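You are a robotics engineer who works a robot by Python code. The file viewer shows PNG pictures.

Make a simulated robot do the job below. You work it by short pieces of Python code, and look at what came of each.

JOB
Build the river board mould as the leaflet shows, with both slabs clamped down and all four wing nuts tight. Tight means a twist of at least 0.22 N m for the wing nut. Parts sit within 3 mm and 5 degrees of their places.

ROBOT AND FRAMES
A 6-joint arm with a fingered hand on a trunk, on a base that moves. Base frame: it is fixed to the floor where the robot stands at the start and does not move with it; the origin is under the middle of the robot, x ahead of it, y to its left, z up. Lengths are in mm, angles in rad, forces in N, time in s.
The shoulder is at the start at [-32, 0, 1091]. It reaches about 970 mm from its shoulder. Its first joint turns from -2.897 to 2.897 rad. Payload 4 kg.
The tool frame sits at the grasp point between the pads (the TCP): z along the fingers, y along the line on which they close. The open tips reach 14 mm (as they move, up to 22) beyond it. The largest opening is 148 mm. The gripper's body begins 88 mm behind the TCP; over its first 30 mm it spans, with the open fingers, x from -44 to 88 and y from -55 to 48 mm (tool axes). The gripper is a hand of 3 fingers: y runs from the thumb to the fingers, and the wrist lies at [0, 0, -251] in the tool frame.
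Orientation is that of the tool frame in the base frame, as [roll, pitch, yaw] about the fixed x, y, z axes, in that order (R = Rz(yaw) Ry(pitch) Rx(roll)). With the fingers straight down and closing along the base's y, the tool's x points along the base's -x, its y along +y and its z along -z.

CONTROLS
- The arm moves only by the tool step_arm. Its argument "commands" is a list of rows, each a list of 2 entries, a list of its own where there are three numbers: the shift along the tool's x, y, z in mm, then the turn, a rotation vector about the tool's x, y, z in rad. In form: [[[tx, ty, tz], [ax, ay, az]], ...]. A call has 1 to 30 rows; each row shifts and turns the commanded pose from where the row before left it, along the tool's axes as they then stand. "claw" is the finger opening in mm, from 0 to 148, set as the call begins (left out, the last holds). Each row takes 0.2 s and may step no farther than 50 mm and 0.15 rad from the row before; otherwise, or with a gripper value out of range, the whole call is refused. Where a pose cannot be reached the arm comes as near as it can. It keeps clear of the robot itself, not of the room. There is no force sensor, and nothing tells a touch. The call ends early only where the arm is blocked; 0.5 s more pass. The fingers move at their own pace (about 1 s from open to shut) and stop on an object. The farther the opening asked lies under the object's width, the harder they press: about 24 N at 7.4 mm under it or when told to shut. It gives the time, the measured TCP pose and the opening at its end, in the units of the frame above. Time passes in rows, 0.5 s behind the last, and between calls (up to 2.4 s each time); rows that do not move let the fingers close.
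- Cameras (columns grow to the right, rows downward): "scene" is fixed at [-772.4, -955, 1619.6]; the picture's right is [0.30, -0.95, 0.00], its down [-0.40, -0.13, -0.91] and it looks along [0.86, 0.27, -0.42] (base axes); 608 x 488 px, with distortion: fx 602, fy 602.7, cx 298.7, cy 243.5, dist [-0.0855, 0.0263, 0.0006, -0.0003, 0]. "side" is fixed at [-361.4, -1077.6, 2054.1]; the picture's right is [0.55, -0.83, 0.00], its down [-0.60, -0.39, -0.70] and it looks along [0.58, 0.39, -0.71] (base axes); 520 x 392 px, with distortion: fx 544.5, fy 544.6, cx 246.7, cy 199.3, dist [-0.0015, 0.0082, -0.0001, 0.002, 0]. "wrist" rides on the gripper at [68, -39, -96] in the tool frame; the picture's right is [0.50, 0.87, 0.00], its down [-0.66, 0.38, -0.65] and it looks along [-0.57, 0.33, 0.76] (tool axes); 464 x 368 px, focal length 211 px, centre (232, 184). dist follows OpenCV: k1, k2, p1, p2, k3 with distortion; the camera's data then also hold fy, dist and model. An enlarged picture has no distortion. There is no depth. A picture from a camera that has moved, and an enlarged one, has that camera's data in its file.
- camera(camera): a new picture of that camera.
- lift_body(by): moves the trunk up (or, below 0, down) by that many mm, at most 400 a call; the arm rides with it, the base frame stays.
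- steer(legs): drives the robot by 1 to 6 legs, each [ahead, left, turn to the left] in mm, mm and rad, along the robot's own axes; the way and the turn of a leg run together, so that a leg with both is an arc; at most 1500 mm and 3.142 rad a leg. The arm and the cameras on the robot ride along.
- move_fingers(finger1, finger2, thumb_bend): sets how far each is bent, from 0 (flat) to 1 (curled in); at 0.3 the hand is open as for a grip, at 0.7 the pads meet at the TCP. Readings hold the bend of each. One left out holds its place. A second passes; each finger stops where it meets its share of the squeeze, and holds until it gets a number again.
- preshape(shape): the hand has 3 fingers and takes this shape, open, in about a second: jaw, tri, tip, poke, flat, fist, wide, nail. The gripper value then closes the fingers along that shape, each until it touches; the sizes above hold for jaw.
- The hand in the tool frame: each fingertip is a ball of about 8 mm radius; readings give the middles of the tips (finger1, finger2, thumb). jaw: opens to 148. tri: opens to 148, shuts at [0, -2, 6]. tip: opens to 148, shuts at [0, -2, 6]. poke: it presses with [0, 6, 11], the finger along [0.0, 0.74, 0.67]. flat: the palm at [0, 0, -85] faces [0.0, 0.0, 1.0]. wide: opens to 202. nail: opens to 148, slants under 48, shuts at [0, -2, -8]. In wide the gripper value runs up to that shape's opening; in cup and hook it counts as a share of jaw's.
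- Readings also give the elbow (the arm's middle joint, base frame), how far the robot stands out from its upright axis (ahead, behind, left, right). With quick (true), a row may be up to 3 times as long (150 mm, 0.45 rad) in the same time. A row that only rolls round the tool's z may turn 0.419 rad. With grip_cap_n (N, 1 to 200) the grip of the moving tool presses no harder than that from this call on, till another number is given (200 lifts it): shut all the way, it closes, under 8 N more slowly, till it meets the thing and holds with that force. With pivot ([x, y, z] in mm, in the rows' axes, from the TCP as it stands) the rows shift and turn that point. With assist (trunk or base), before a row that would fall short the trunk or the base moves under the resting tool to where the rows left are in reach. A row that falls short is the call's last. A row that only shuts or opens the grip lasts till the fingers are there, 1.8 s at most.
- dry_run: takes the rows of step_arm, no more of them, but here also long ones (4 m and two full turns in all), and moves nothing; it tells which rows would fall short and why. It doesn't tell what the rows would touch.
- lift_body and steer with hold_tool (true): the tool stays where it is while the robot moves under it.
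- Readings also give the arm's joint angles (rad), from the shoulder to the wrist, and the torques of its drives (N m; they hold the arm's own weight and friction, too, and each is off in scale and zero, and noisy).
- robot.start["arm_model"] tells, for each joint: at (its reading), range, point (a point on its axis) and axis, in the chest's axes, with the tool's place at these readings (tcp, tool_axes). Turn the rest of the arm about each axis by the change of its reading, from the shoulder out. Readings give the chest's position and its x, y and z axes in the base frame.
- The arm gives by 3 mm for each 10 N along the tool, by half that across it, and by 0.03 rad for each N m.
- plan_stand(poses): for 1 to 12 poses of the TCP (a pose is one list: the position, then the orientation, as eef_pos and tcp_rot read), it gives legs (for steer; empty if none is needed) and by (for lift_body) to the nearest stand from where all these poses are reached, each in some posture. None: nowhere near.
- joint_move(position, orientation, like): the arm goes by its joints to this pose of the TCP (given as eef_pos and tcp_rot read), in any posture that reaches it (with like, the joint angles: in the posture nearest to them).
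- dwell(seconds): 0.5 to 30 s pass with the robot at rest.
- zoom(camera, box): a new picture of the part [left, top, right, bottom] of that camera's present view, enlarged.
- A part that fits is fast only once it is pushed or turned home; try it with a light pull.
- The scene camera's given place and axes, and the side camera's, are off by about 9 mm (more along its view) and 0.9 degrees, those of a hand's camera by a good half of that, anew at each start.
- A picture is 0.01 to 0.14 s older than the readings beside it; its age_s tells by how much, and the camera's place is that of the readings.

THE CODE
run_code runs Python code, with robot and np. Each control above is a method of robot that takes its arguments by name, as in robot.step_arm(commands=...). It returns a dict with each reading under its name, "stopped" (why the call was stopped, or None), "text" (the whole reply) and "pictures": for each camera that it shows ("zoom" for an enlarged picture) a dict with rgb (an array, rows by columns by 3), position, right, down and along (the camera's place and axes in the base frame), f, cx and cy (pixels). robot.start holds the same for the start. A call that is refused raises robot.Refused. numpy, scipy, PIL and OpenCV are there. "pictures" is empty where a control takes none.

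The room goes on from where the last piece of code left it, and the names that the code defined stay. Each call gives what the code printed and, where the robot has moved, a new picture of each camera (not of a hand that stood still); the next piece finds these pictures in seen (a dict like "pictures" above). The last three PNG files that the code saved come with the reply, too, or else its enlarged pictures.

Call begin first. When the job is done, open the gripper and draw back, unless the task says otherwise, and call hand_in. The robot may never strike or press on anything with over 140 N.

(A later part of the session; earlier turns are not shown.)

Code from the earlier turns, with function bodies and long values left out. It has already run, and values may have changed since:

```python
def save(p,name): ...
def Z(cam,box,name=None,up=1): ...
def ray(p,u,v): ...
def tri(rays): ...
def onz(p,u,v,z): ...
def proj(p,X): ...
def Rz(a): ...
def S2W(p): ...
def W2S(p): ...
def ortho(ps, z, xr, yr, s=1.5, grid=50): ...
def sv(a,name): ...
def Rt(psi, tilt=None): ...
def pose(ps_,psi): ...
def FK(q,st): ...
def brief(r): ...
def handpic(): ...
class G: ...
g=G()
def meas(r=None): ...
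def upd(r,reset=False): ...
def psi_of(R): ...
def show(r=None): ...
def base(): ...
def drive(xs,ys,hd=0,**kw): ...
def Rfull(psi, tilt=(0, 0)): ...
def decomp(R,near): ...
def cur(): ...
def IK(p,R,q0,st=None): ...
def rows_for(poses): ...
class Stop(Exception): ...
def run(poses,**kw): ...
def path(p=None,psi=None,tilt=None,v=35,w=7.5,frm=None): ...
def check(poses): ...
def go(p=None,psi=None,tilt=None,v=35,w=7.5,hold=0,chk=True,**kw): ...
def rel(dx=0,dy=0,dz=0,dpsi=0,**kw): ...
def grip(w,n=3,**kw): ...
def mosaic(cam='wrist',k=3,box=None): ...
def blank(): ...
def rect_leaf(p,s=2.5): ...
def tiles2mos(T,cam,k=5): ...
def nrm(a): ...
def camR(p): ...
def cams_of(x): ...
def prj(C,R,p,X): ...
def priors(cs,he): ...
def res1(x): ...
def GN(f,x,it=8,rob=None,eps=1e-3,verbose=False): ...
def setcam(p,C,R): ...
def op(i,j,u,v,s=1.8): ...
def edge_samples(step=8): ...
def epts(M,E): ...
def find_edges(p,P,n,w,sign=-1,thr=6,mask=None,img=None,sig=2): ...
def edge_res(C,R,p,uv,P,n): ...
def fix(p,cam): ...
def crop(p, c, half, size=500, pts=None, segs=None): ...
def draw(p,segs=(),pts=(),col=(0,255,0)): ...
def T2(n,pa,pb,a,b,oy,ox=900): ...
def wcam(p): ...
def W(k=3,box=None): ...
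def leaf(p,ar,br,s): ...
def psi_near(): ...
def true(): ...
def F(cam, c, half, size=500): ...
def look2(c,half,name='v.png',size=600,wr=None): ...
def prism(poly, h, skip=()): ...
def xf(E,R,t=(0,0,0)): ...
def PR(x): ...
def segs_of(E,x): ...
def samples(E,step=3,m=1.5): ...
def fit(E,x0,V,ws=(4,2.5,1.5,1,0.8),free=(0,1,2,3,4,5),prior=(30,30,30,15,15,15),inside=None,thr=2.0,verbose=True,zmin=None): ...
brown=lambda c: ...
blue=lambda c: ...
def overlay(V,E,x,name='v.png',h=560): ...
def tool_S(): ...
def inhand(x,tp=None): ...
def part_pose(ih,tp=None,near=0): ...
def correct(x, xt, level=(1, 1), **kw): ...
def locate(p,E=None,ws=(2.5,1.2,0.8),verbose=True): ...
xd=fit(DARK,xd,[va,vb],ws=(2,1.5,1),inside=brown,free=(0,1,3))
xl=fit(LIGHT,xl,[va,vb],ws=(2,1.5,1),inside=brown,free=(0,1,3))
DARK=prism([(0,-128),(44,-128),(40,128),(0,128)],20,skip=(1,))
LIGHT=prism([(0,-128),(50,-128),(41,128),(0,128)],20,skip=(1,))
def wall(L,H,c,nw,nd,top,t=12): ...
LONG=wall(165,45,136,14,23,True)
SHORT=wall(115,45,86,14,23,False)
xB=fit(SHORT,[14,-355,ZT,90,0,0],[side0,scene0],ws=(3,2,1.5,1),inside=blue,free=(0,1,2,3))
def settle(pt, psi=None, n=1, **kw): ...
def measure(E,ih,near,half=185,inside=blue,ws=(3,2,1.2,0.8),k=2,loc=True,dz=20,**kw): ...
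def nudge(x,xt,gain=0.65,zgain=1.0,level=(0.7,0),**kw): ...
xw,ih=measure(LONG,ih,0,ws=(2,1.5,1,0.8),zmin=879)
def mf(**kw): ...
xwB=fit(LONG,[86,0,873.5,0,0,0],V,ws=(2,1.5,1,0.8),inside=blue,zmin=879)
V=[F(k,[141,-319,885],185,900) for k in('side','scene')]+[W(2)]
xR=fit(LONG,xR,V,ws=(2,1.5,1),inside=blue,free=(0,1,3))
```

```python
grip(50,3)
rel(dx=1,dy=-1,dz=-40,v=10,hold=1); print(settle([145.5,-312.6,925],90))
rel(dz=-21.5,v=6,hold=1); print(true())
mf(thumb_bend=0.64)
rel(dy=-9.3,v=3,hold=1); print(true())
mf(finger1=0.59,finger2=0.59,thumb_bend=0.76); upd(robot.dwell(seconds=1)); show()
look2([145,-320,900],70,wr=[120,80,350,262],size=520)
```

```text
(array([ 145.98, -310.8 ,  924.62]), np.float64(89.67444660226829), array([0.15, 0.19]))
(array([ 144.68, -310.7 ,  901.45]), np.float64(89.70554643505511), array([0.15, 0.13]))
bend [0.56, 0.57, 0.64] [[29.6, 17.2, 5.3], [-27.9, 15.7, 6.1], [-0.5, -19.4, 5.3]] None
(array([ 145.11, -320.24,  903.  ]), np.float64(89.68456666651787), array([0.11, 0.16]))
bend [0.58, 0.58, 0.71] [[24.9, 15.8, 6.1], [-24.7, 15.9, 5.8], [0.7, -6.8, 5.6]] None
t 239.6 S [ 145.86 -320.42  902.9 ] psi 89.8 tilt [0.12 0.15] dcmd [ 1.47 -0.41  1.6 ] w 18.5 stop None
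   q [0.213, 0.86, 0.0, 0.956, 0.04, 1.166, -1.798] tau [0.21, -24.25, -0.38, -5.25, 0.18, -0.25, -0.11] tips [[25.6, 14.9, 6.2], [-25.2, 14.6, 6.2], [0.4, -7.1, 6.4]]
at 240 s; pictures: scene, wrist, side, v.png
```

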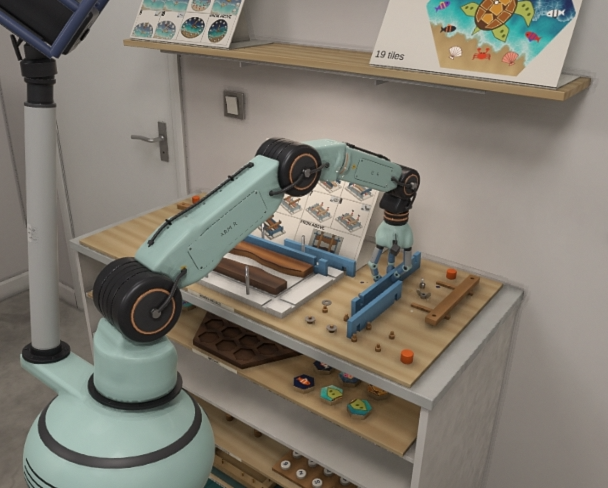

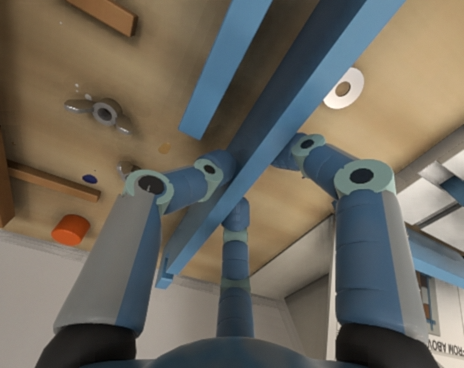

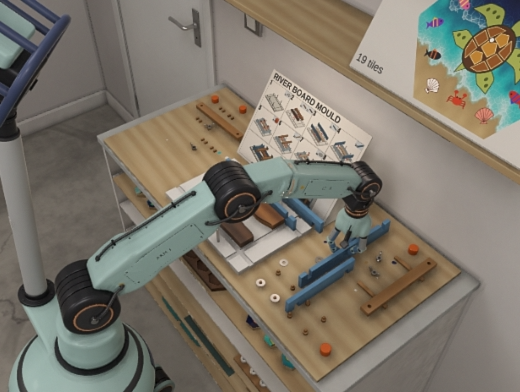

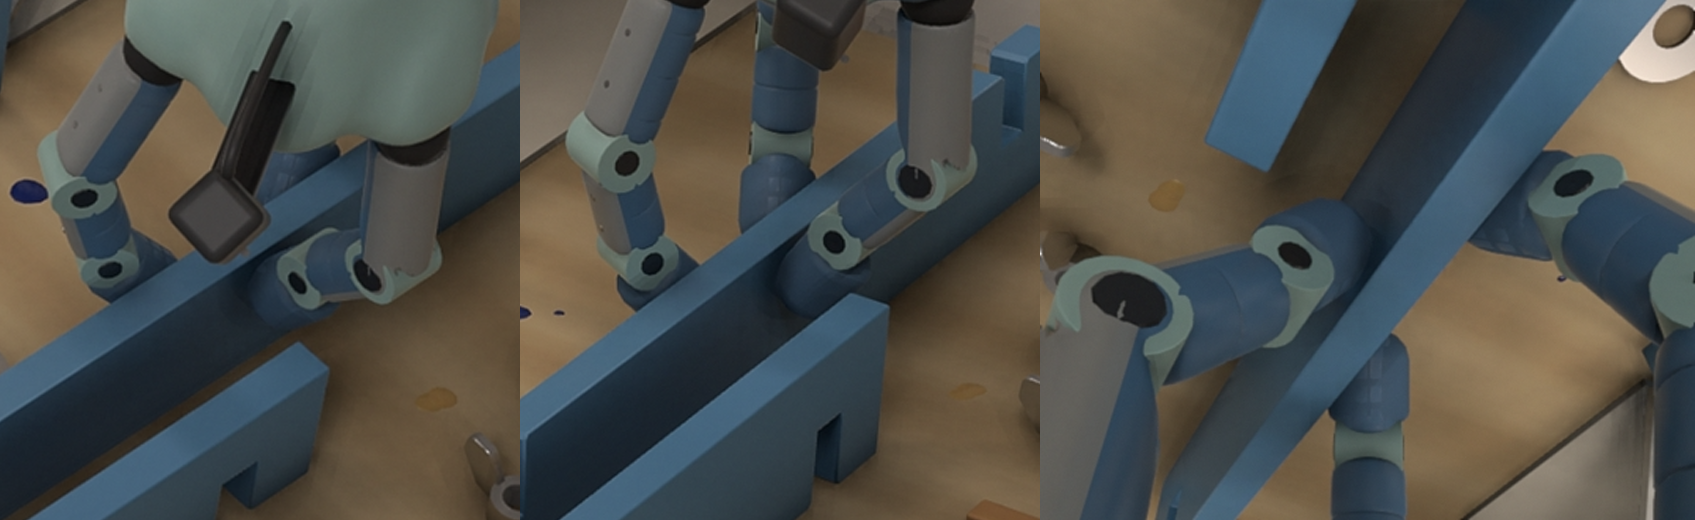

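```python
rel(dz=12,v=4,hold=1); rel(dz=50,v=8,hold=2); show()
V=[F(k,[141,-319,945],185,900) for k in('side','scene')]+[W(2)]
xw=fit(LONG,[141,-317.5,923.5,90,0,0],V,ws=(6,4,2.5,1.5,1),inside=blue); ih=inhand(xw)
assert abs(xw[4])<2
go([0,-315,970],v=15); go([-30,-310,1012],v=15); go([-88,0,1012],0,v=18,w=4,hold=1)
xw=part_pose(ih,near=0); print(xw)
correct(xw,[-86.5,0,965,0,0,0],v=12,w=2,hold=1)
xw=part_pose(ih,near=0)
correct(xw,[-86.5,0,908,0,0,0],v=10,hold=2); show()
xw,ih=measure(LONG,ih,0); overlay(g.V,LONG,xw)
```

```text
t 242.7 S [ 143.52 -321.89  965.4 ] psi 89.7 tilt [0.12 0.15] dcmd [-0.87 -1.88  2.1 ] w 18.5 stop None
   q [0.22, 0.799, 0.0, 0.89, 0.04, 1.292, -1.798] tau [0.98, -26.45, -0.27, -6.62, 0.06, -0.22, -0.17] tips [[25.6, 14.9, 6.2], [-25.2, 14.6, 6.2], [0.3, -8.2, 6.2]]
fit [ 141.36 -318.16  923.11   89.41   -0.27   -0.1 ] n [399, 466, 285] med 0.54 inl 0.72
[-84.5    1.95 970.55  -0.02  -0.08  -0.13]
t 253.9 S [-90.2   -3.02 950.5 ] psi -0.1 tilt [-0.03  0.06] dcmd [-0.35 -1.17  1.05] w 18.6 stop None
   q [-0.422, 0.265, 0.0, 1.939, -0.093, 0.792, 0.48] tau [-0.82, -17.43, -0.26, -5.18, 0.03, -0.42, -0.14] tips [[23.8, 15.0, 6.5], [-25.2, 14.6, 6.2], [0.3, -8.2, 6.2]]
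locate n 51 med 0.03 d [-0.23 -0.08 -0.59] [ 0.14 -0.04  0.05] tcp [-90.13  -2.41 949.67]
fit [-86.18   1.7  908.49  -0.27  -0.34  -0.76] n [491, 501, 279] med 0.38 inl 0.85
at 254 s; pictures: scene, wrist, side, v.png
```

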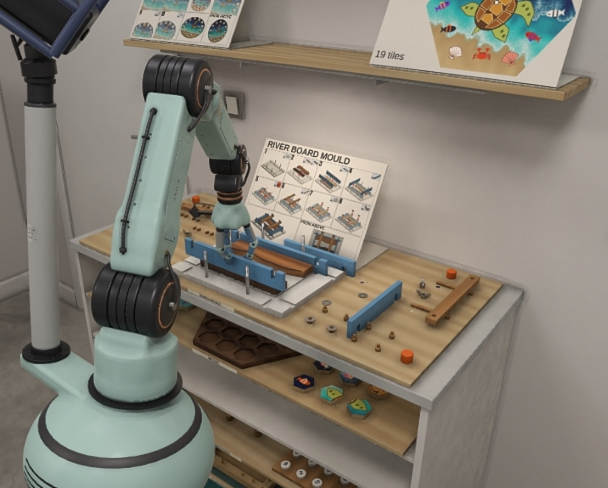

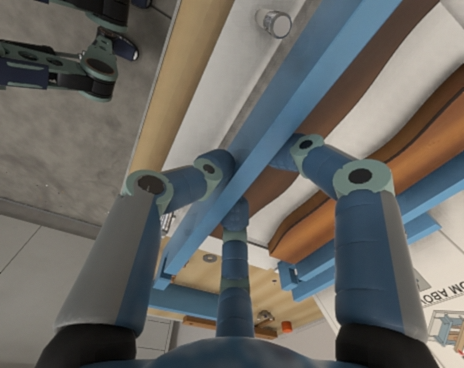

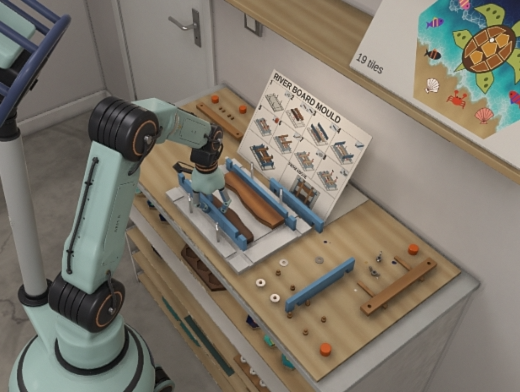

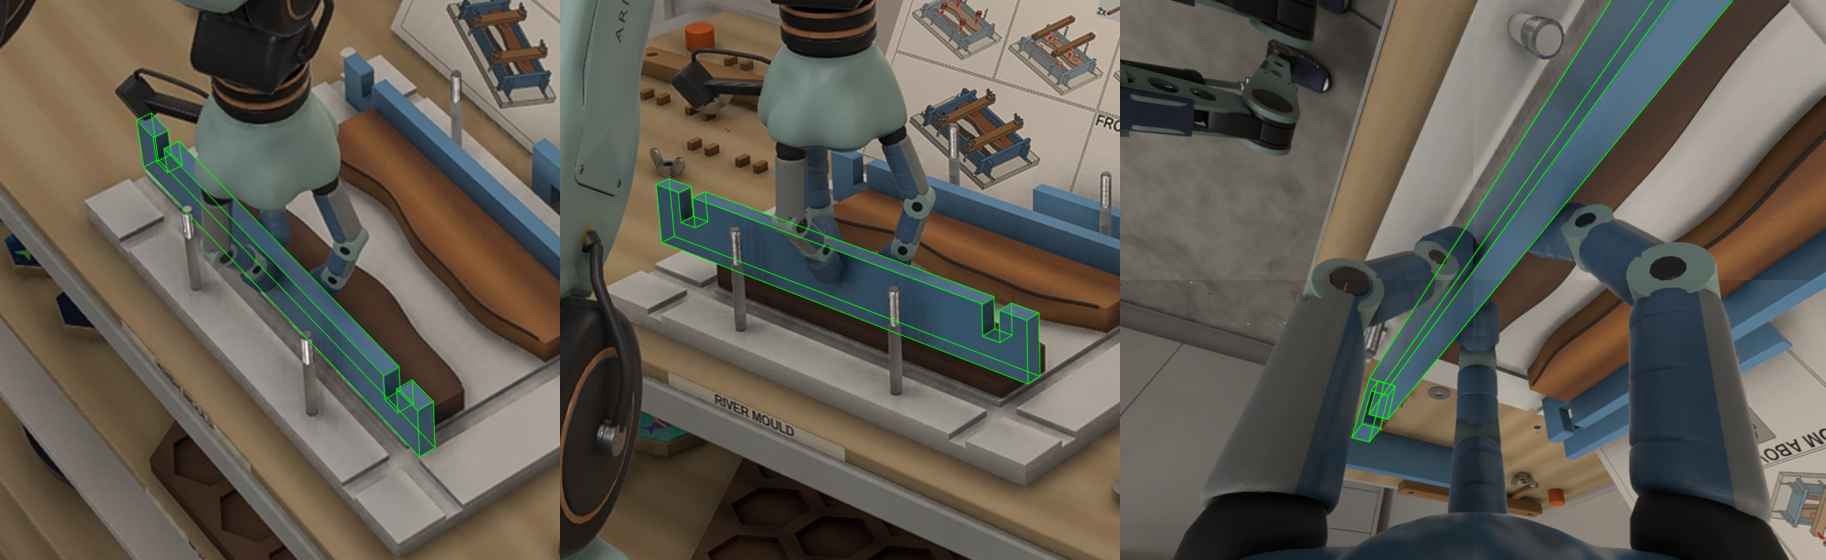

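```python
def insert(E,ih,xt,near,across,half=185,ztop=881,zs=(879.5,876.5,873),tolyaw=0.09):
    xt=np.array(xt,float); ok=False
    for k in range(7):
        x,ih=measure(E,ih,near,half=half,ws=(1.5,1,0.8)); xt[2]=ztop; e=x-xt
        if abs(e[across])<0.33 and abs(e[1-across])<0.55 and abs(e[3])<tolyaw and abs(e[4])<0.25: ok=True; break
        nudge(x,xt,v=2,hold=2,level=(0.8,0.4))
    if not ok: print('not aligned'); return x,ih
    for z in zs:
        if z<877 and x[2]>z+5.5: print('not entering'); break
        xt[2]=z; nudge(x,xt,gain=0.5,v=1.5,hold=2)
        x,ih=measure(E,ih,near,half=half,ws=(2,1.5,1,0.8),zmin=879)
    return x,ih
correct(xw,[-86.05,-0.2,882,0,0,0],v=5,hold=2)
xw,ih=insert(LONG,ih,[-86.05,-0.2,0,0,0,0],0,0); show(); overlay(g.V,LONG,xw)
```

```text
locate n 33 med 0.02 d [-0.53  0.22 -0.5 ] [ 0.05 -1.02 -0.56] tcp [-89.14  -5.58 922.25]
fit [-85.81  -0.93 881.85   0.22   0.07  -0.29] n [474, 490, 282] med 0.44 inl 0.81
locate n 34 med 0.02 d [-0.55 -0.14 -0.25] [-0.13 -0.46 -0.77] tcp [-89.16  -5.52 921.87]
fit [-86.24  -0.89 881.3    0.26   0.2    0.41] n [479, 466, 290] med 0.43 inl 0.81
locate n 35 med 0.03 d [-1.48 -0.27  0.01] [-0.2  -0.47 -0.47] tcp [-89.55  -5.21 921.  ]
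fit [-86.54  -0.43 880.63  -0.29  -0.26   0.24] n [448, 489, 283] med 0.44 inl 0.75
locate n 34 med 0.03 d [-0.56 -0.39 -0.04] [ 0.17 -1.2  -0.63] tcp [-88.73  -3.31 922.41]
fit [-85.51   0.57 881.19  -0.27  -0.26   0.17] n [487, 492, 282] med 0.43 inl 0.83
locate n 33 med 0.02 d [-0.77 -0.27 -0.04] [ 0.15  0.04 -0.31] tcp [-89.4   -4.27 922.68]
fit [-85.97   0.04 881.62   0.23   0.03  -0.2 ] n [479, 484, 278] med 0.41 inl 0.85
locate n 33 med 0.02 d [-0.9  -0.07 -0.56] [1.   0.64 0.23] tcp [-89.09  -4.58 921.7 ]
fit [-85.66  -0.47 880.95   0.24   0.03  -0.22] n [478, 481, 286] med 0.40 inl 0.81
locate n 35 med 0.03 d [-0.6  -0.45 -0.24] [-0.03 -0.39 -0.67] tcp [-89.05  -4.94 921.06]
fit [-85.95  -0.13 880.23  -0.31   0.4    0.31] n [446, 459, 288] med 0.39 inl 0.81
not aligned
t 260.5 S [-89.69  -6.55 922.9 ] psi 0.4 tilt [-0.61  0.28] dcmd [ 0.04 -3.21  0.69] w 18.6 stop None
   q [-0.407, 0.311, 0.0, 1.958, -0.082, 0.731, 0.454] tau [-0.82, -17.34, -0.44, -5.24, 0.01, -0.29, -0.12] tips [[23.8, 15.0, 6.5], [-25.2, 14.6, 6.2], [0.3, -8.2, 6.2]]
at 261 s; pictures: scene, wrist, side, v.png
```

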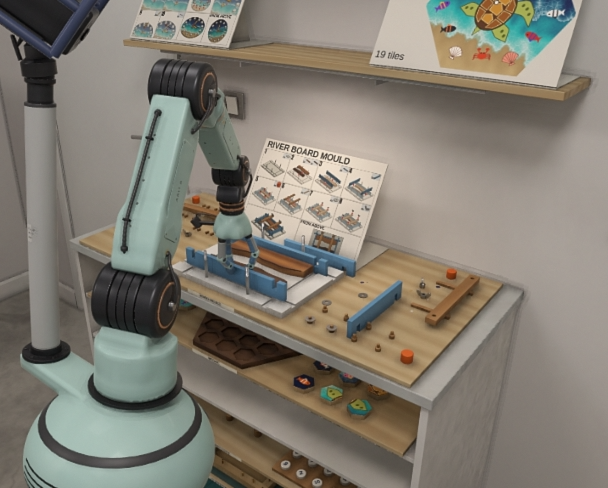

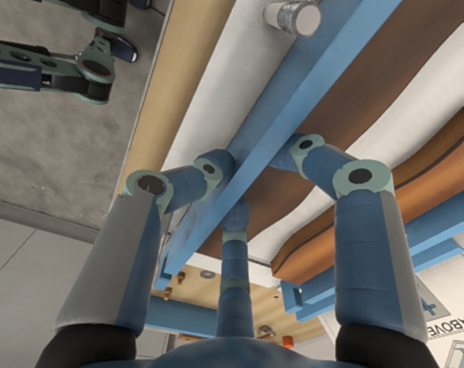

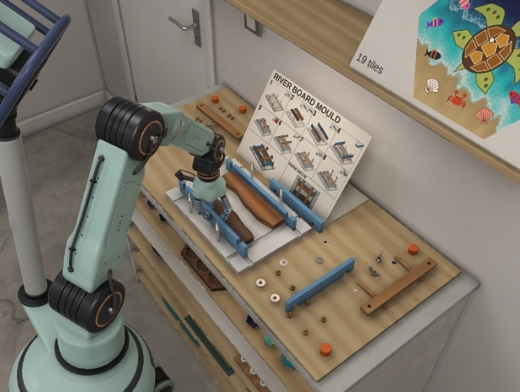

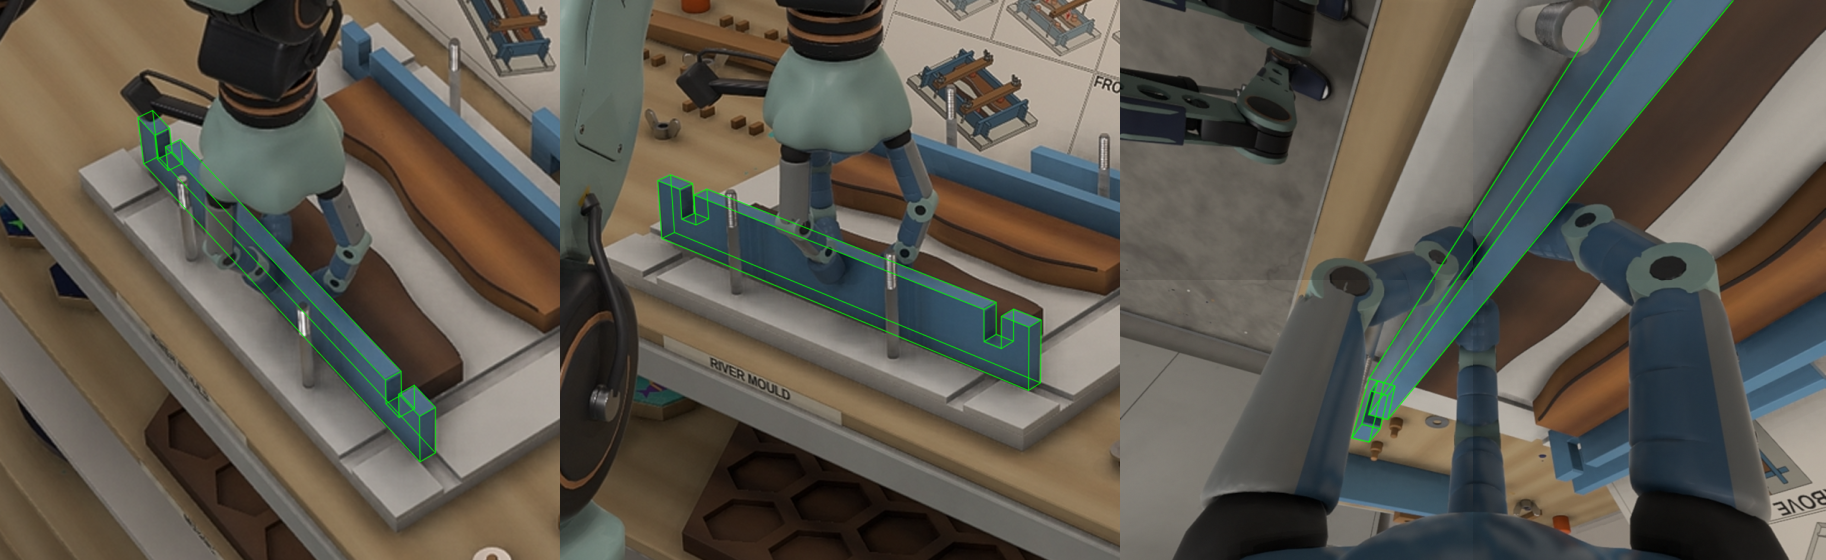

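```python
xw,ih=measure(LONG,ih,0,ws=(1.5,1,0.8))
y=np.array([-86.05,-0.2,881.3,xw[3]-0.6,0,0]); nudge(xw,y,gain=0.7,v=2,hold=2,level=(0.6,0))
rel(dpsi=0.15,hold=2)
for k in range(5):
    xw,ih=measure(LONG,ih,0,ws=(1.5,1,0.8))
    if xw[3]>-0.08: break
    rel(dpsi=min(0.25,-xw[3]*0.8),hold=2)
show(); blank()
```

```text
locate n 33 med 0.06 d [-0.17  0.46 -0.62] [-0.01 -0.94  0.04] tcp [-89.7   -5.72 922.52]
fit [-86.41  -1.04 881.95   0.2   -0.02  -0.29] n [478, 482, 277] med 0.46 inl 0.81
locate n 35 med 0.03 d [-0.76  0.43 -0.4 ] [ 0.15 -0.63  0.03] tcp [-89.47  -3.47 921.71]
fit [-85.99   0.57 880.38  -0.28  -0.01  -0.18] n [462, 494, 282] med 0.41 inl 0.81
locate n 35 med 0.02 d [-0.75  0.3  -0.35] [ 0.22 -0.33  0.07] tcp [-89.47  -3.6  921.65]
fit [-86.02   0.47 880.27  -0.29  -0.05  -0.06] n [457, 491, 283] med 0.40 inl 0.80
locate n 35 med 0.03 d [-0.44 -0.06 -0.29] [ 0.39 -0.21  0.2 ] tcp [-89.43  -3.85 921.62]
fit [-86.1    0.33 880.8    0.23  -0.05  -0.12] n [470, 474, 281] med 0.44 inl 0.83
t 263.3 S [-89.27  -3.54 922.  ] psi 0.4 tilt [-0.55  0.28] dcmd [ 0.22 -0.8   0.44] w 18.6 stop None
   q [-0.41, 0.316, 0.0, 1.955, -0.084, 0.731, 0.457] tau [-0.77, -17.69, -0.43, -4.99, 0.05, -0.33, -0.11] tips [[23.8, 15.0, 6.5], [-25.2, 14.6, 6.2], [0.3, -8.2, 6.2]]
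at 263 s; pictures: scene, wrist, side
```

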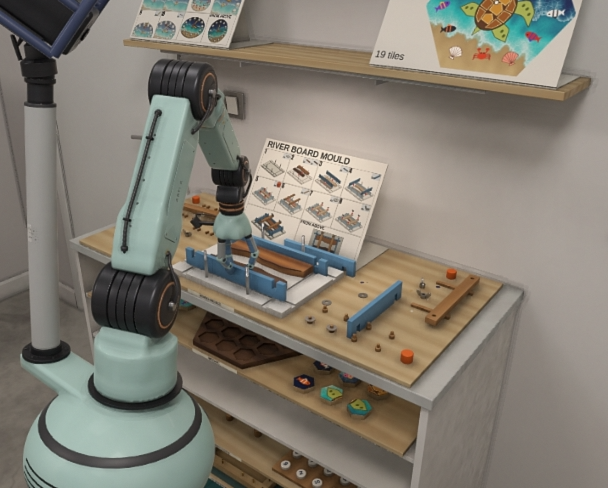

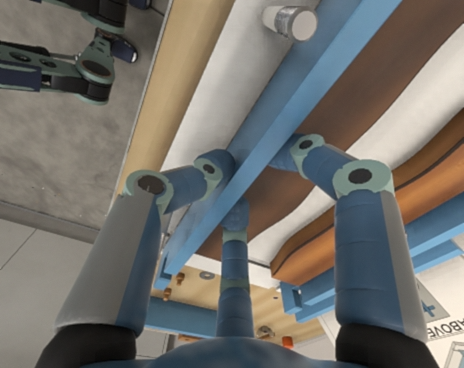

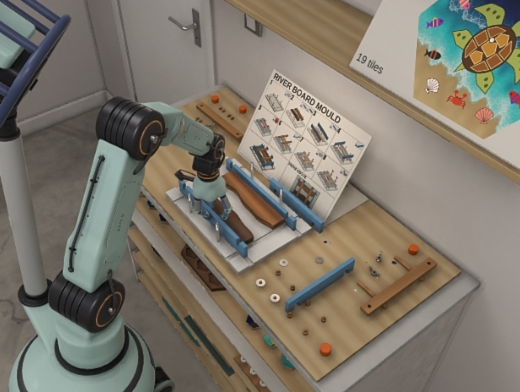

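```python
rel(dy=-0.2,dz=-3.6,v=1.2,hold=2)
xw,ih=measure(LONG,ih,0,ws=(2,1.5,1,0.8),zmin=879); show()
if xw[2]>877.8:
    rel(dpsi=-0.5,hold=2); xw,ih=measure(LONG,ih,0,ws=(2,1.5,1,0.8),zmin=879); show()
overlay(g.V,LONG,xw)
```

```text
locate n 36 med 0.03 d [-1.16  0.01 -0.32] [ 0.64 -0.89  0.05] tcp [-89.85  -3.89 918.24]
fit [-86.65  -0.05 876.81  -0.02   0.     0.21] n [405, 383, 247] med 0.29 inl 0.86
t 264.6 S [-89.68  -3.58 918.6 ] psi 0.4 tilt [-0.55  0.28] dcmd [-0.19 -0.64  0.64] w 18.6 stop None
   q [-0.408, 0.321, 0.0, 1.96, -0.084, 0.721, 0.457] tau [-1.03, -17.89, -0.36, -4.82, 0.02, -0.25, -0.15] tips [[23.8, 15.0, 6.5], [-25.2, 14.6, 6.2], [0.3, -8.2, 6.2]]
at 265 s; pictures: scene, wrist, side, v.png
```

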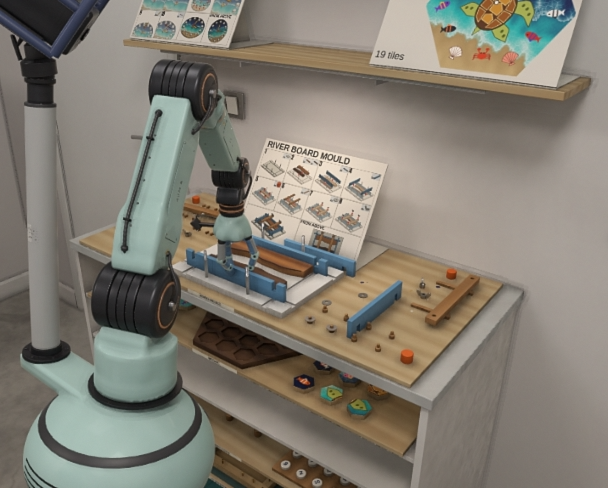

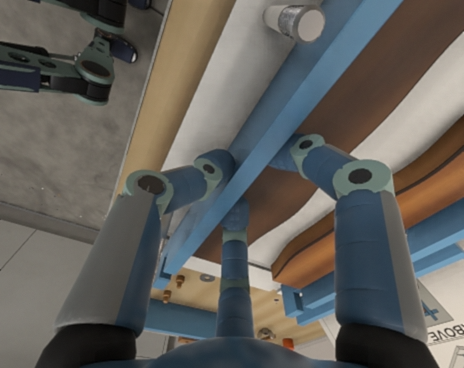

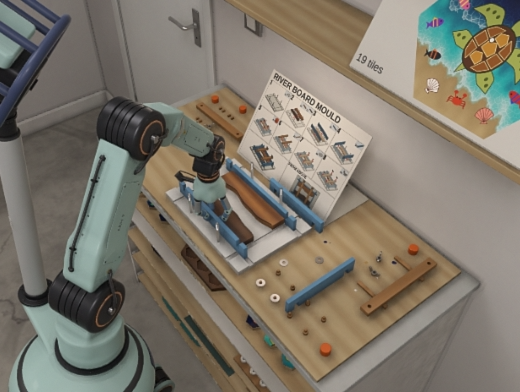

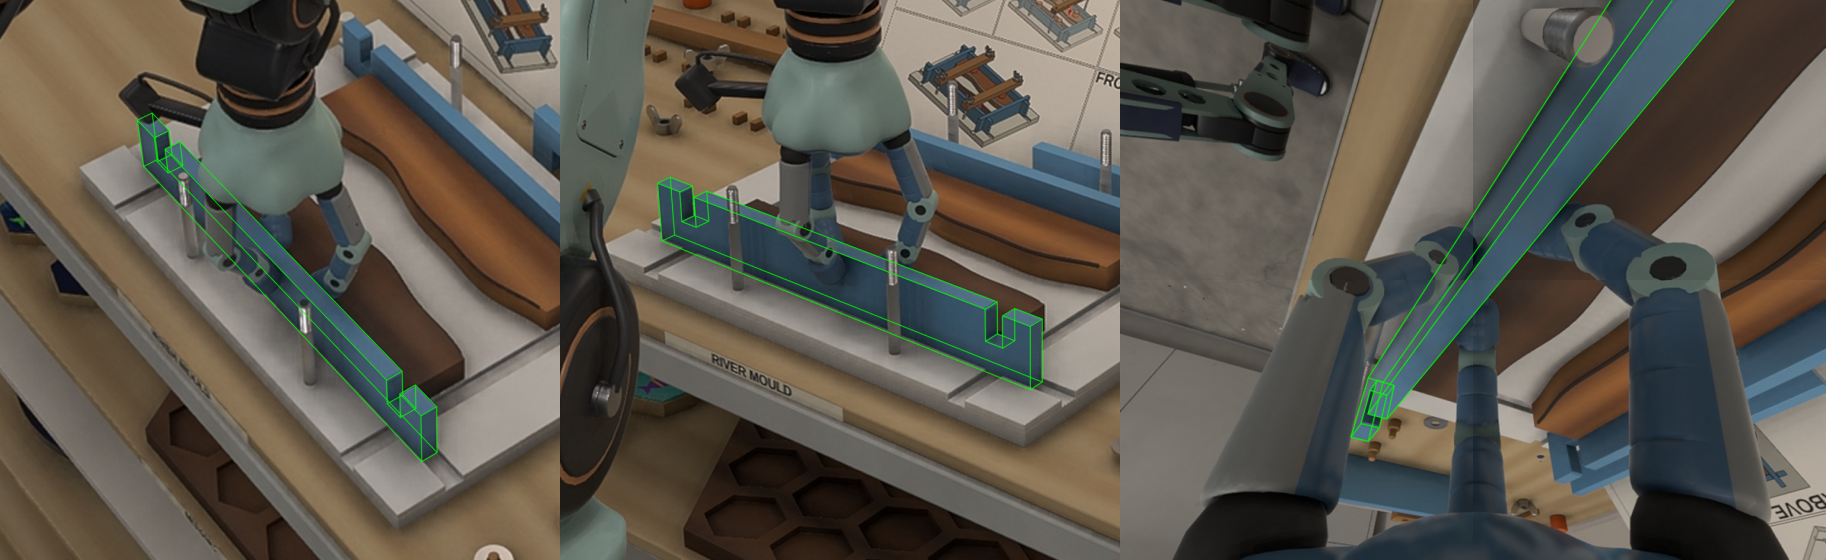

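```python
rel(dx=0.4,dz=-3.9,v=1.3,hold=2)
mf(finger1=0.52,finger2=0.52,thumb_bend=0.63); upd(robot.dwell(seconds=0.5))
rel(dx=2,v=2); rel(dz=30,v=6); go([-40,40,1000],0,(0,0),claw=148,hold=1)
V=[F(c,[0,0,895],200,900) for c in('side','scene')]+[locate(W(2))]
xwF=fit(LONG,[-86,0,873.5,0,0,0],V,ws=(2,1.5,1,0.8),inside=blue,zmin=879); overlay(V,LONG,xwF)
xd=fit(DARK,xd,V,ws=(2,1.5,1),inside=brown,free=(0,1,3)); xl=fit(LIGHT,xl,V,ws=(2,1.5,1),inside=brown,free=(0,1,3))
```

```text
bend [0.52, 0.52, 0.63] [[35.5, 21.0, 5.9], [-35.0, 21.1, 6.2], [1.0, -20.2, 5.6]] None
locate n 98 med 0.05 d [-0.63 -0.38 -0.36] [-0.88 -0.27 -0.38] tcp [ -41.46   39.39 1000.59]
fit [-86.9    0.16 873.68   0.01   0.02   0.33] n [424, 406, 256] med 0.31 inl 0.84
fit [-77.05  -0.34 878.5    0.15   0.     0.  ] n [38, 13, 86] med 0.20 inl 0.92
fit [  78.12   -0.75  878.5  -180.09    0.      0.  ] n [115, 139, 97] med 0.29 inl 0.92
at 270 s; pictures: scene, wrist, side, v.png
```

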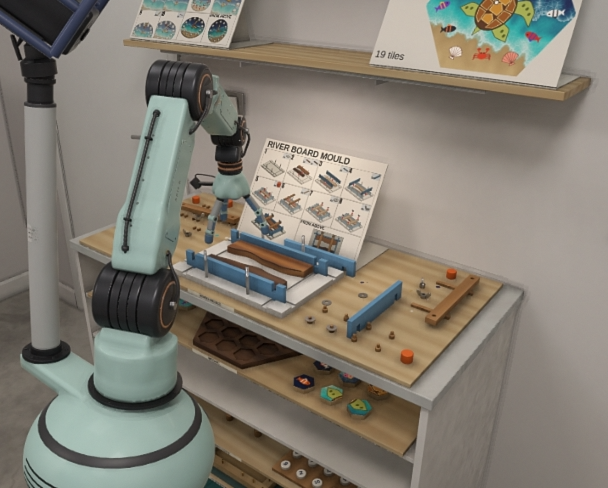

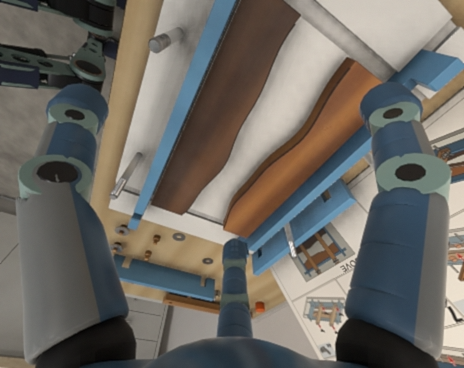

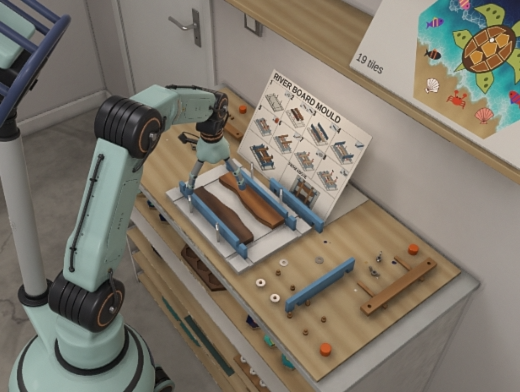

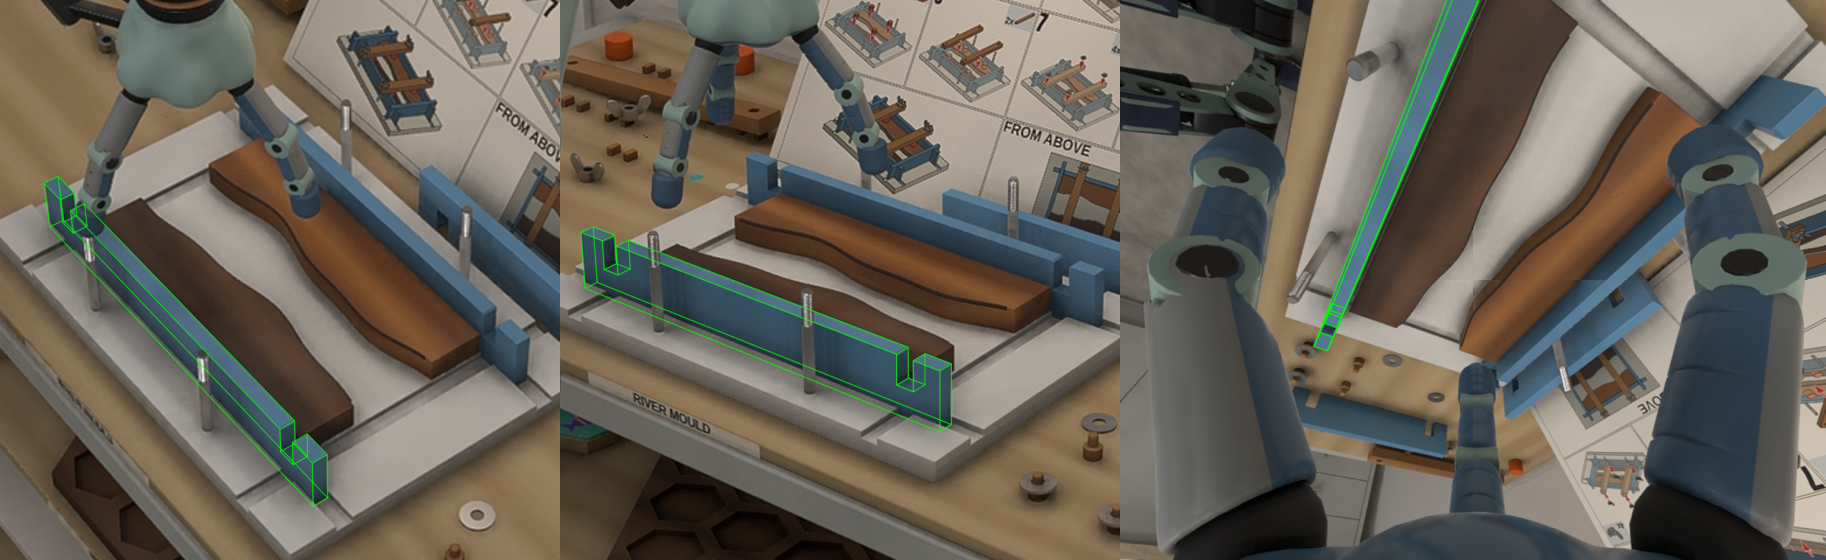

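```python
def pinch(c,psi,ztcp,zhover=None,off=2.2,half=6,fb=0.59,w0=50):
    # plate centre c (x,y); fingers come up to one face, then the thumb shuts
    u=np.array([np.cos(np.radians(psi)),np.sin(np.radians(psi))]); c=np.array(c[:2],float)
    a=c+u*6
    go([*a,zhover or ztcp+40],psi,(0,0),claw=w0,hold=1)
    go([*a,ztcp+20],v=10,hold=1); p,s,t=true(); e=np.r_[a,ztcp+20]-p
    rel(0.8*e[0],0.8*e[1],-20+0.8*e[2],0.7*(psi-s),v=6,hold=1); p,s,t=true(); print('down',p,s)
    mf(thumb_bend=0.64)
    d=c-u*off-p[:2]; rel(d[0],d[1],0.5*(ztcp-p[2]),v=3,hold=1); print('at face',true())
    mf(finger1=fb,finger2=fb,thumb_bend=0.76); upd(robot.dwell(seconds=1)); show()
go([15,-349,1000],90)
pinch(xB,90,903.3)
rel(dz=12,v=4,hold=1); rel(dz=50,v=8,hold=2); show()
V=[F(k,[15,-355,945],135,800) for k in('side','scene')]+[W(2)]
xw=fit(SHORT,[15,-354,923.5,90,0,0],V,ws=(6,4,2.5,1.5,1),inside=blue); ih=inhand(xw); overlay(V,SHORT,xw)
```

```text
down [  14.91 -349.58  902.3 ] 90.08520941694314
bend [0.56, 0.56, 0.64] [[29.1, 16.5, 5.9], [-29.1, 17.4, 6.4], [-0.2, -18.6, 5.3]] None
at face (array([  15.02, -356.92,  903.63]), np.float64(90.08822251736291), array([0.12, 0.  ]))
bend [0.58, 0.58, 0.7] [[25.8, 15.3, 6.2], [-25.1, 14.4, 6.4], [0.5, -6.6, 6.3]] None
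t 280.9 S [  14.99 -356.51  906.3 ] psi 90.1 tilt [-0.    0.03] dcmd [-0.14 -1.31  2.74] w 18.7 stop None
   q [0.33, 0.541, 0.0, 1.588, 0.07, 0.857, -1.948] tau [0.82, -19.54, -0.43, -4.28, -0.02, -0.26, -0.11] tips [[24.9, 16.4, 5.7], [-24.8, 15.5, 6.1], [-0.4, -5.4, 5.5]]
t 283.7 S [  15.8  -356.12  966.9 ] psi 90.1 tilt [-0.    0.03] dcmd [ 0.67 -0.92  1.34] w 18.7 stop None
   q [0.335, 0.457, 0.0, 1.541, 0.063, 0.991, -1.941] tau [1.0, -20.63, -0.36, -6.27, -0.01, -0.31, -0.14] tips [[24.9, 16.4, 5.7], [-24.8, 15.5, 6.1], [-0.9, -6.8, 6.4]]
fit [  15.72 -349.22  922.67   90.24   -0.12   -4.24] n [239, 245, 191] med 0.54 inl 0.71
at 284 s; pictures: scene, wrist, side, v.png
```

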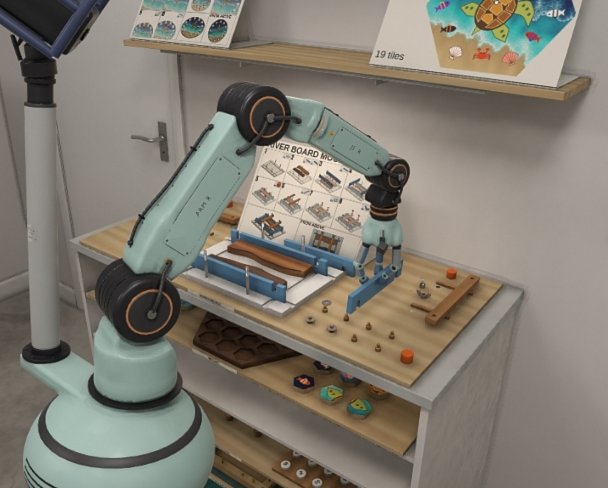

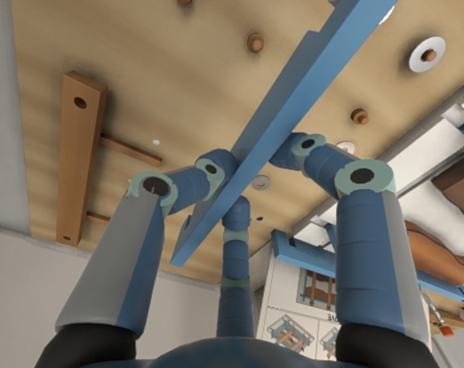

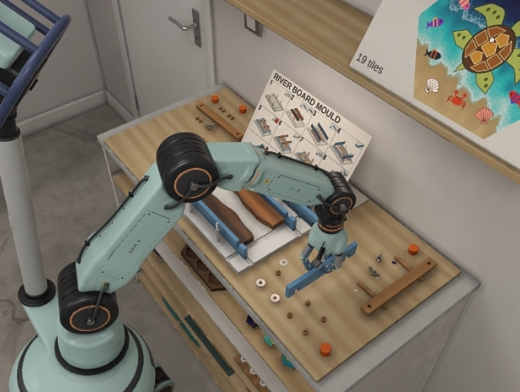

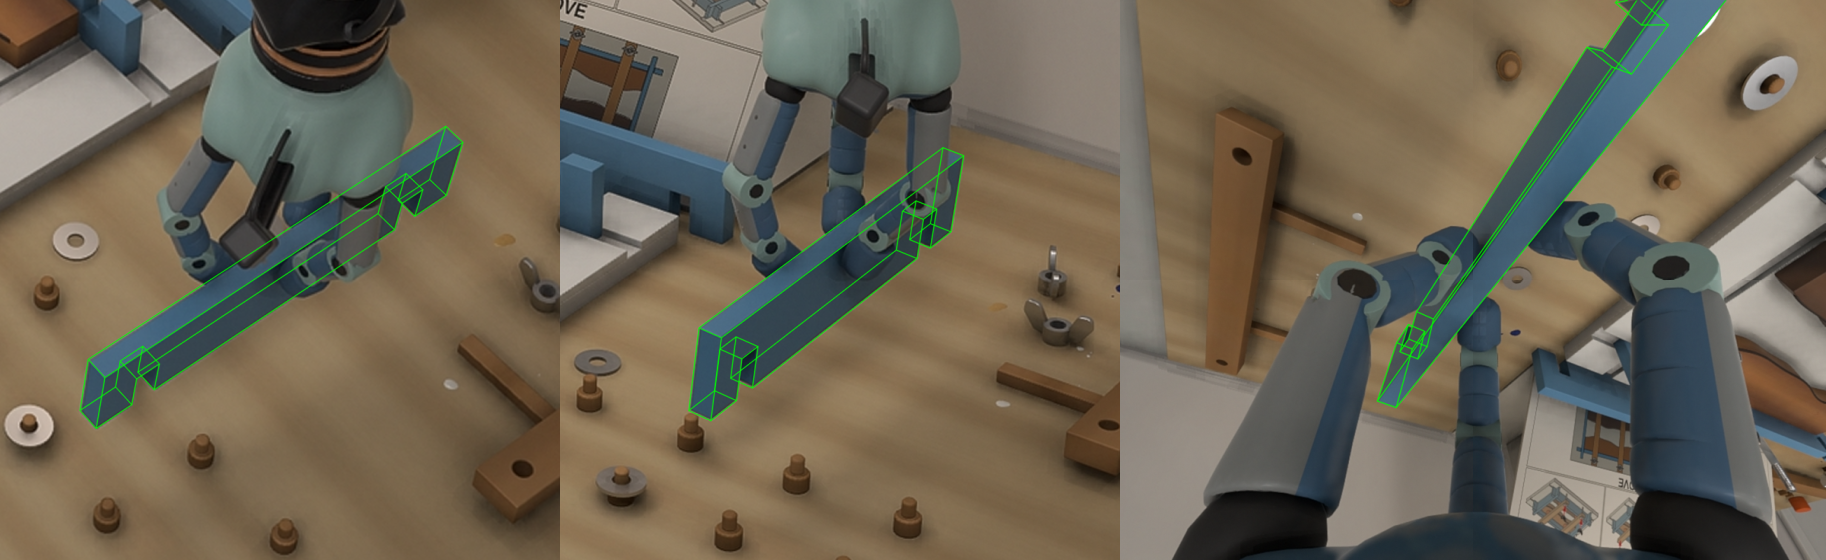

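```python
go([0,-340,1000],v=15); go([0,-142,1000],v=20,hold=1)
xw=part_pose(ih,near=90); correct(xw,[-0.45,-136.2,940,90,0,0],v=10,w=2,hold=1)
xw=part_pose(ih,near=90); correct(xw,[-0.45,-136.2,923,90,0,0],v=8,hold=2)
xw,ih=measure(SHORT,ih,90,half=135)
nudge(xw,[-0.45,-136.3,902,90,0,0],gain=0.85,level=(0.9,0.9),v=4,hold=2)
xw,ih=measure(SHORT,ih,90,half=135,ws=(2,1.2,0.8)); show(); overlay(g.V,SHORT,xw)
```

```text
locate n 53 med 0.04 d [-0.15  0.01  0.41] [ 0.47 -0.12 -0.21] tcp [  -0.79 -138.95  965.87]
fit [  -1.4  -135.43  922.18   90.28    0.26   -0.37] n [355, 362, 255] med 0.35 inl 0.81
locate n 44 med 0.05 d [ 0.02  0.   -1.14] [-0.87 -0.   -0.37] tcp [  -0.07 -140.09  945.74]
fit [  -1.   -136.79  902.17   90.07    0.45   -0.31] n [330, 341, 266] med 0.38 inl 0.82
t 291.5 S [  -0.4  -140.14  946.5 ] psi 90.1 tilt [-0.34 -4.73] dcmd [ 0.32 -1.1   0.61] w 18.6 stop None
   q [-0.127, 0.387, 0.0, 1.723, -0.131, 0.89, -1.367] tau [-0.16, -19.37, -0.29, -5.44, -0.07, -0.34, -0.16] tips [[24.6, 15.1, 6.0], [-25.1, 15.5, 6.2], [0.1, -7.8, 7.3]]
at 292 s; pictures: scene, wrist, side, v.png
```

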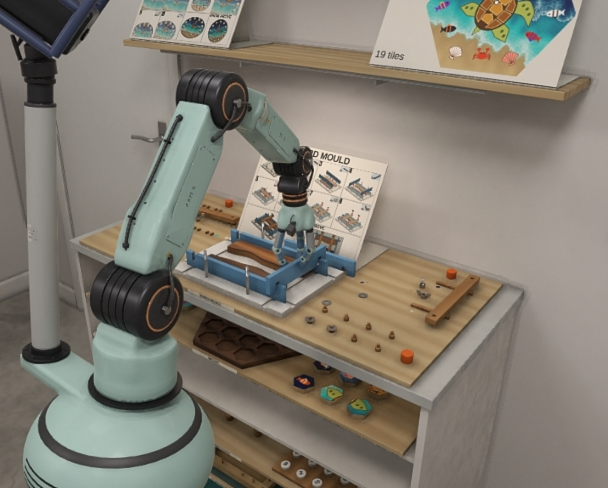

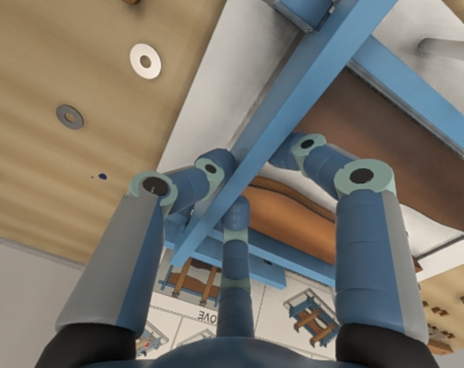

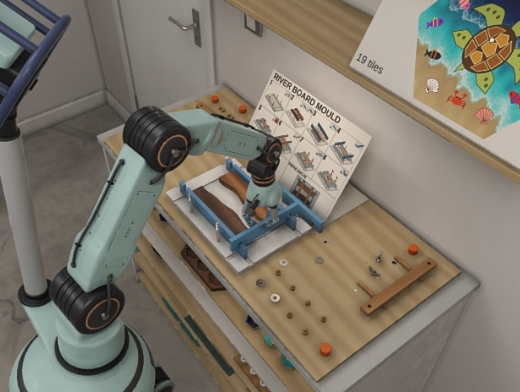

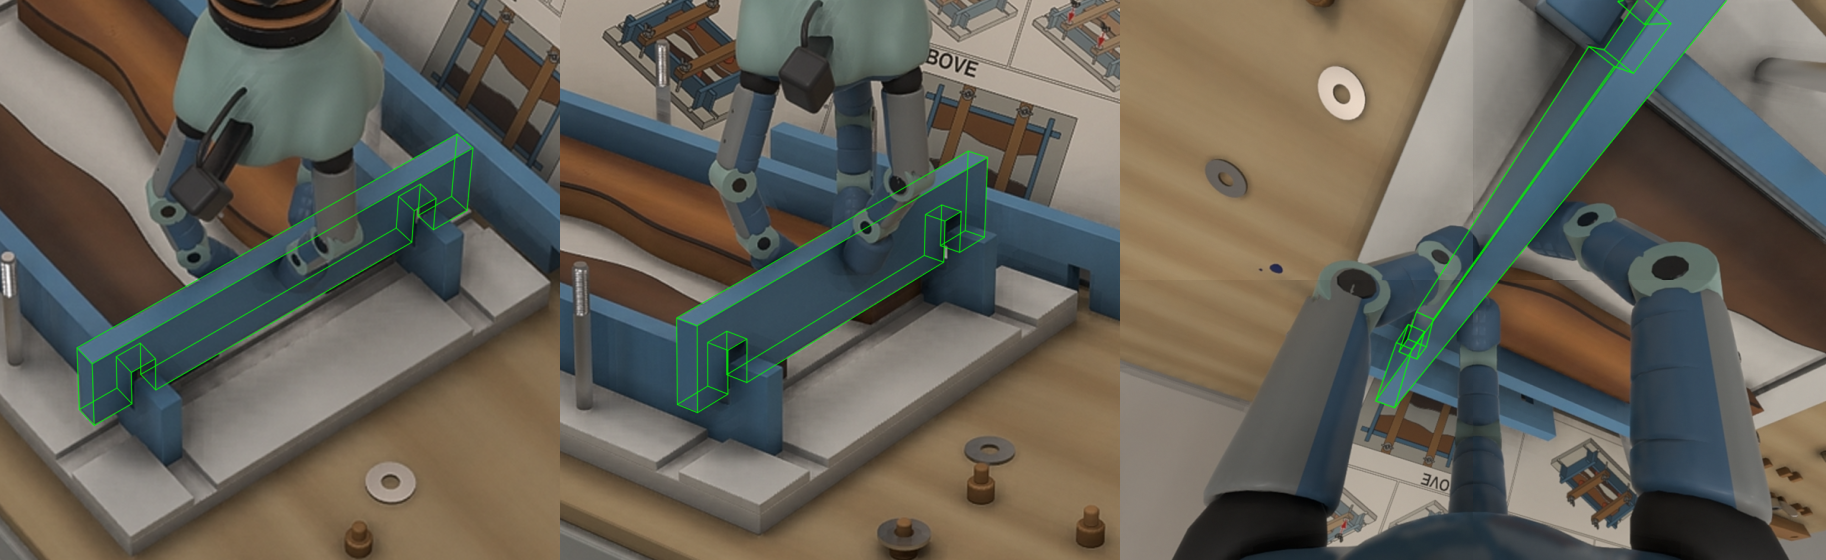

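```python
def sink(E,x,ih,xt,zs,near,half=135):
    xt=np.array(xt,float)
    for z in zs:
        xt[2]=z; nudge(x,xt,gain=0.6,v=1.6,hold=2,level=(0.5,0))
        ih2=ih; x,ih=measure(E,ih,near,half=half,ws=(2,1.2,0.8),zmin=879)
        if x[2]>z+1.4: print('held up at',x[2]); break
    return x,ih
xw,ih=sink(SHORT,xw,ih,[-0.45,-136.2,0,90,0,0],(897.5,893,881,876.5,873),90); show(); overlay(g.V,SHORT,xw)
```

```text
locate n 36 med 0.03 d [ 0.   -0.8  -0.39] [-0.67  0.22 -0.3 ] tcp [   0.67 -140.18  941.05]
fit [  -0.21 -137.04  897.77   90.09   -0.28   -0.09] n [336, 330, 255] med 0.43 inl 0.80
locate n 35 med 0.05 d [-0.    0.17 -0.06] [ 0.32 -0.39 -0.22] tcp [   0.11 -139.86  935.82]
fit [  -1.28 -136.85  892.78   89.95   -0.03   -0.3 ] n [351, 332, 253] med 0.42 inl 0.80
locate n 31 med 0.04 d [-0.    0.06 -0.66] [-0.65  0.19 -0.18] tcp [   0.87 -139.26  923.81]
fit [  -0.11 -136.21  880.32   90.03    0.27   -0.13] n [334, 265, 254] med 0.43 inl 0.80
locate n 28 med 0.04 d [ 0.   -0.95 -0.16] [-0.06 -0.13 -0.28] tcp [   0.53 -138.88  919.46]
fit [  -0.61 -136.18  875.73   89.91    0.17    0.43] n [255, 209, 207] med 0.37 inl 0.83
locate n 15 med 0.01 d [-0.   -0.15  0.02] [-0.01  0.02  0.13] tcp [   0.4  -138.73  918.62]
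fit [   0.11 -135.69  873.08   89.84   -0.06    0.63] n [230, 214, 200] med 0.38 inl 0.79
t 297.8 S [   0.04 -138.39  919.2 ] psi 90.0 tilt [-0.   -5.07] dcmd [ 0.4  -0.6   1.08] w 18.7 stop None
   q [-0.133, 0.429, 0.0, 1.745, -0.15, 0.824, -1.342] tau [-0.18, -20.02, -0.28, -4.84, -0.07, -0.3, -0.13] tips [[24.6, 15.1, 6.0], [-23.8, 14.3, 5.9], [0.1, -7.8, 7.3]]
at 298 s; pictures: scene, wrist, side, v.png
```

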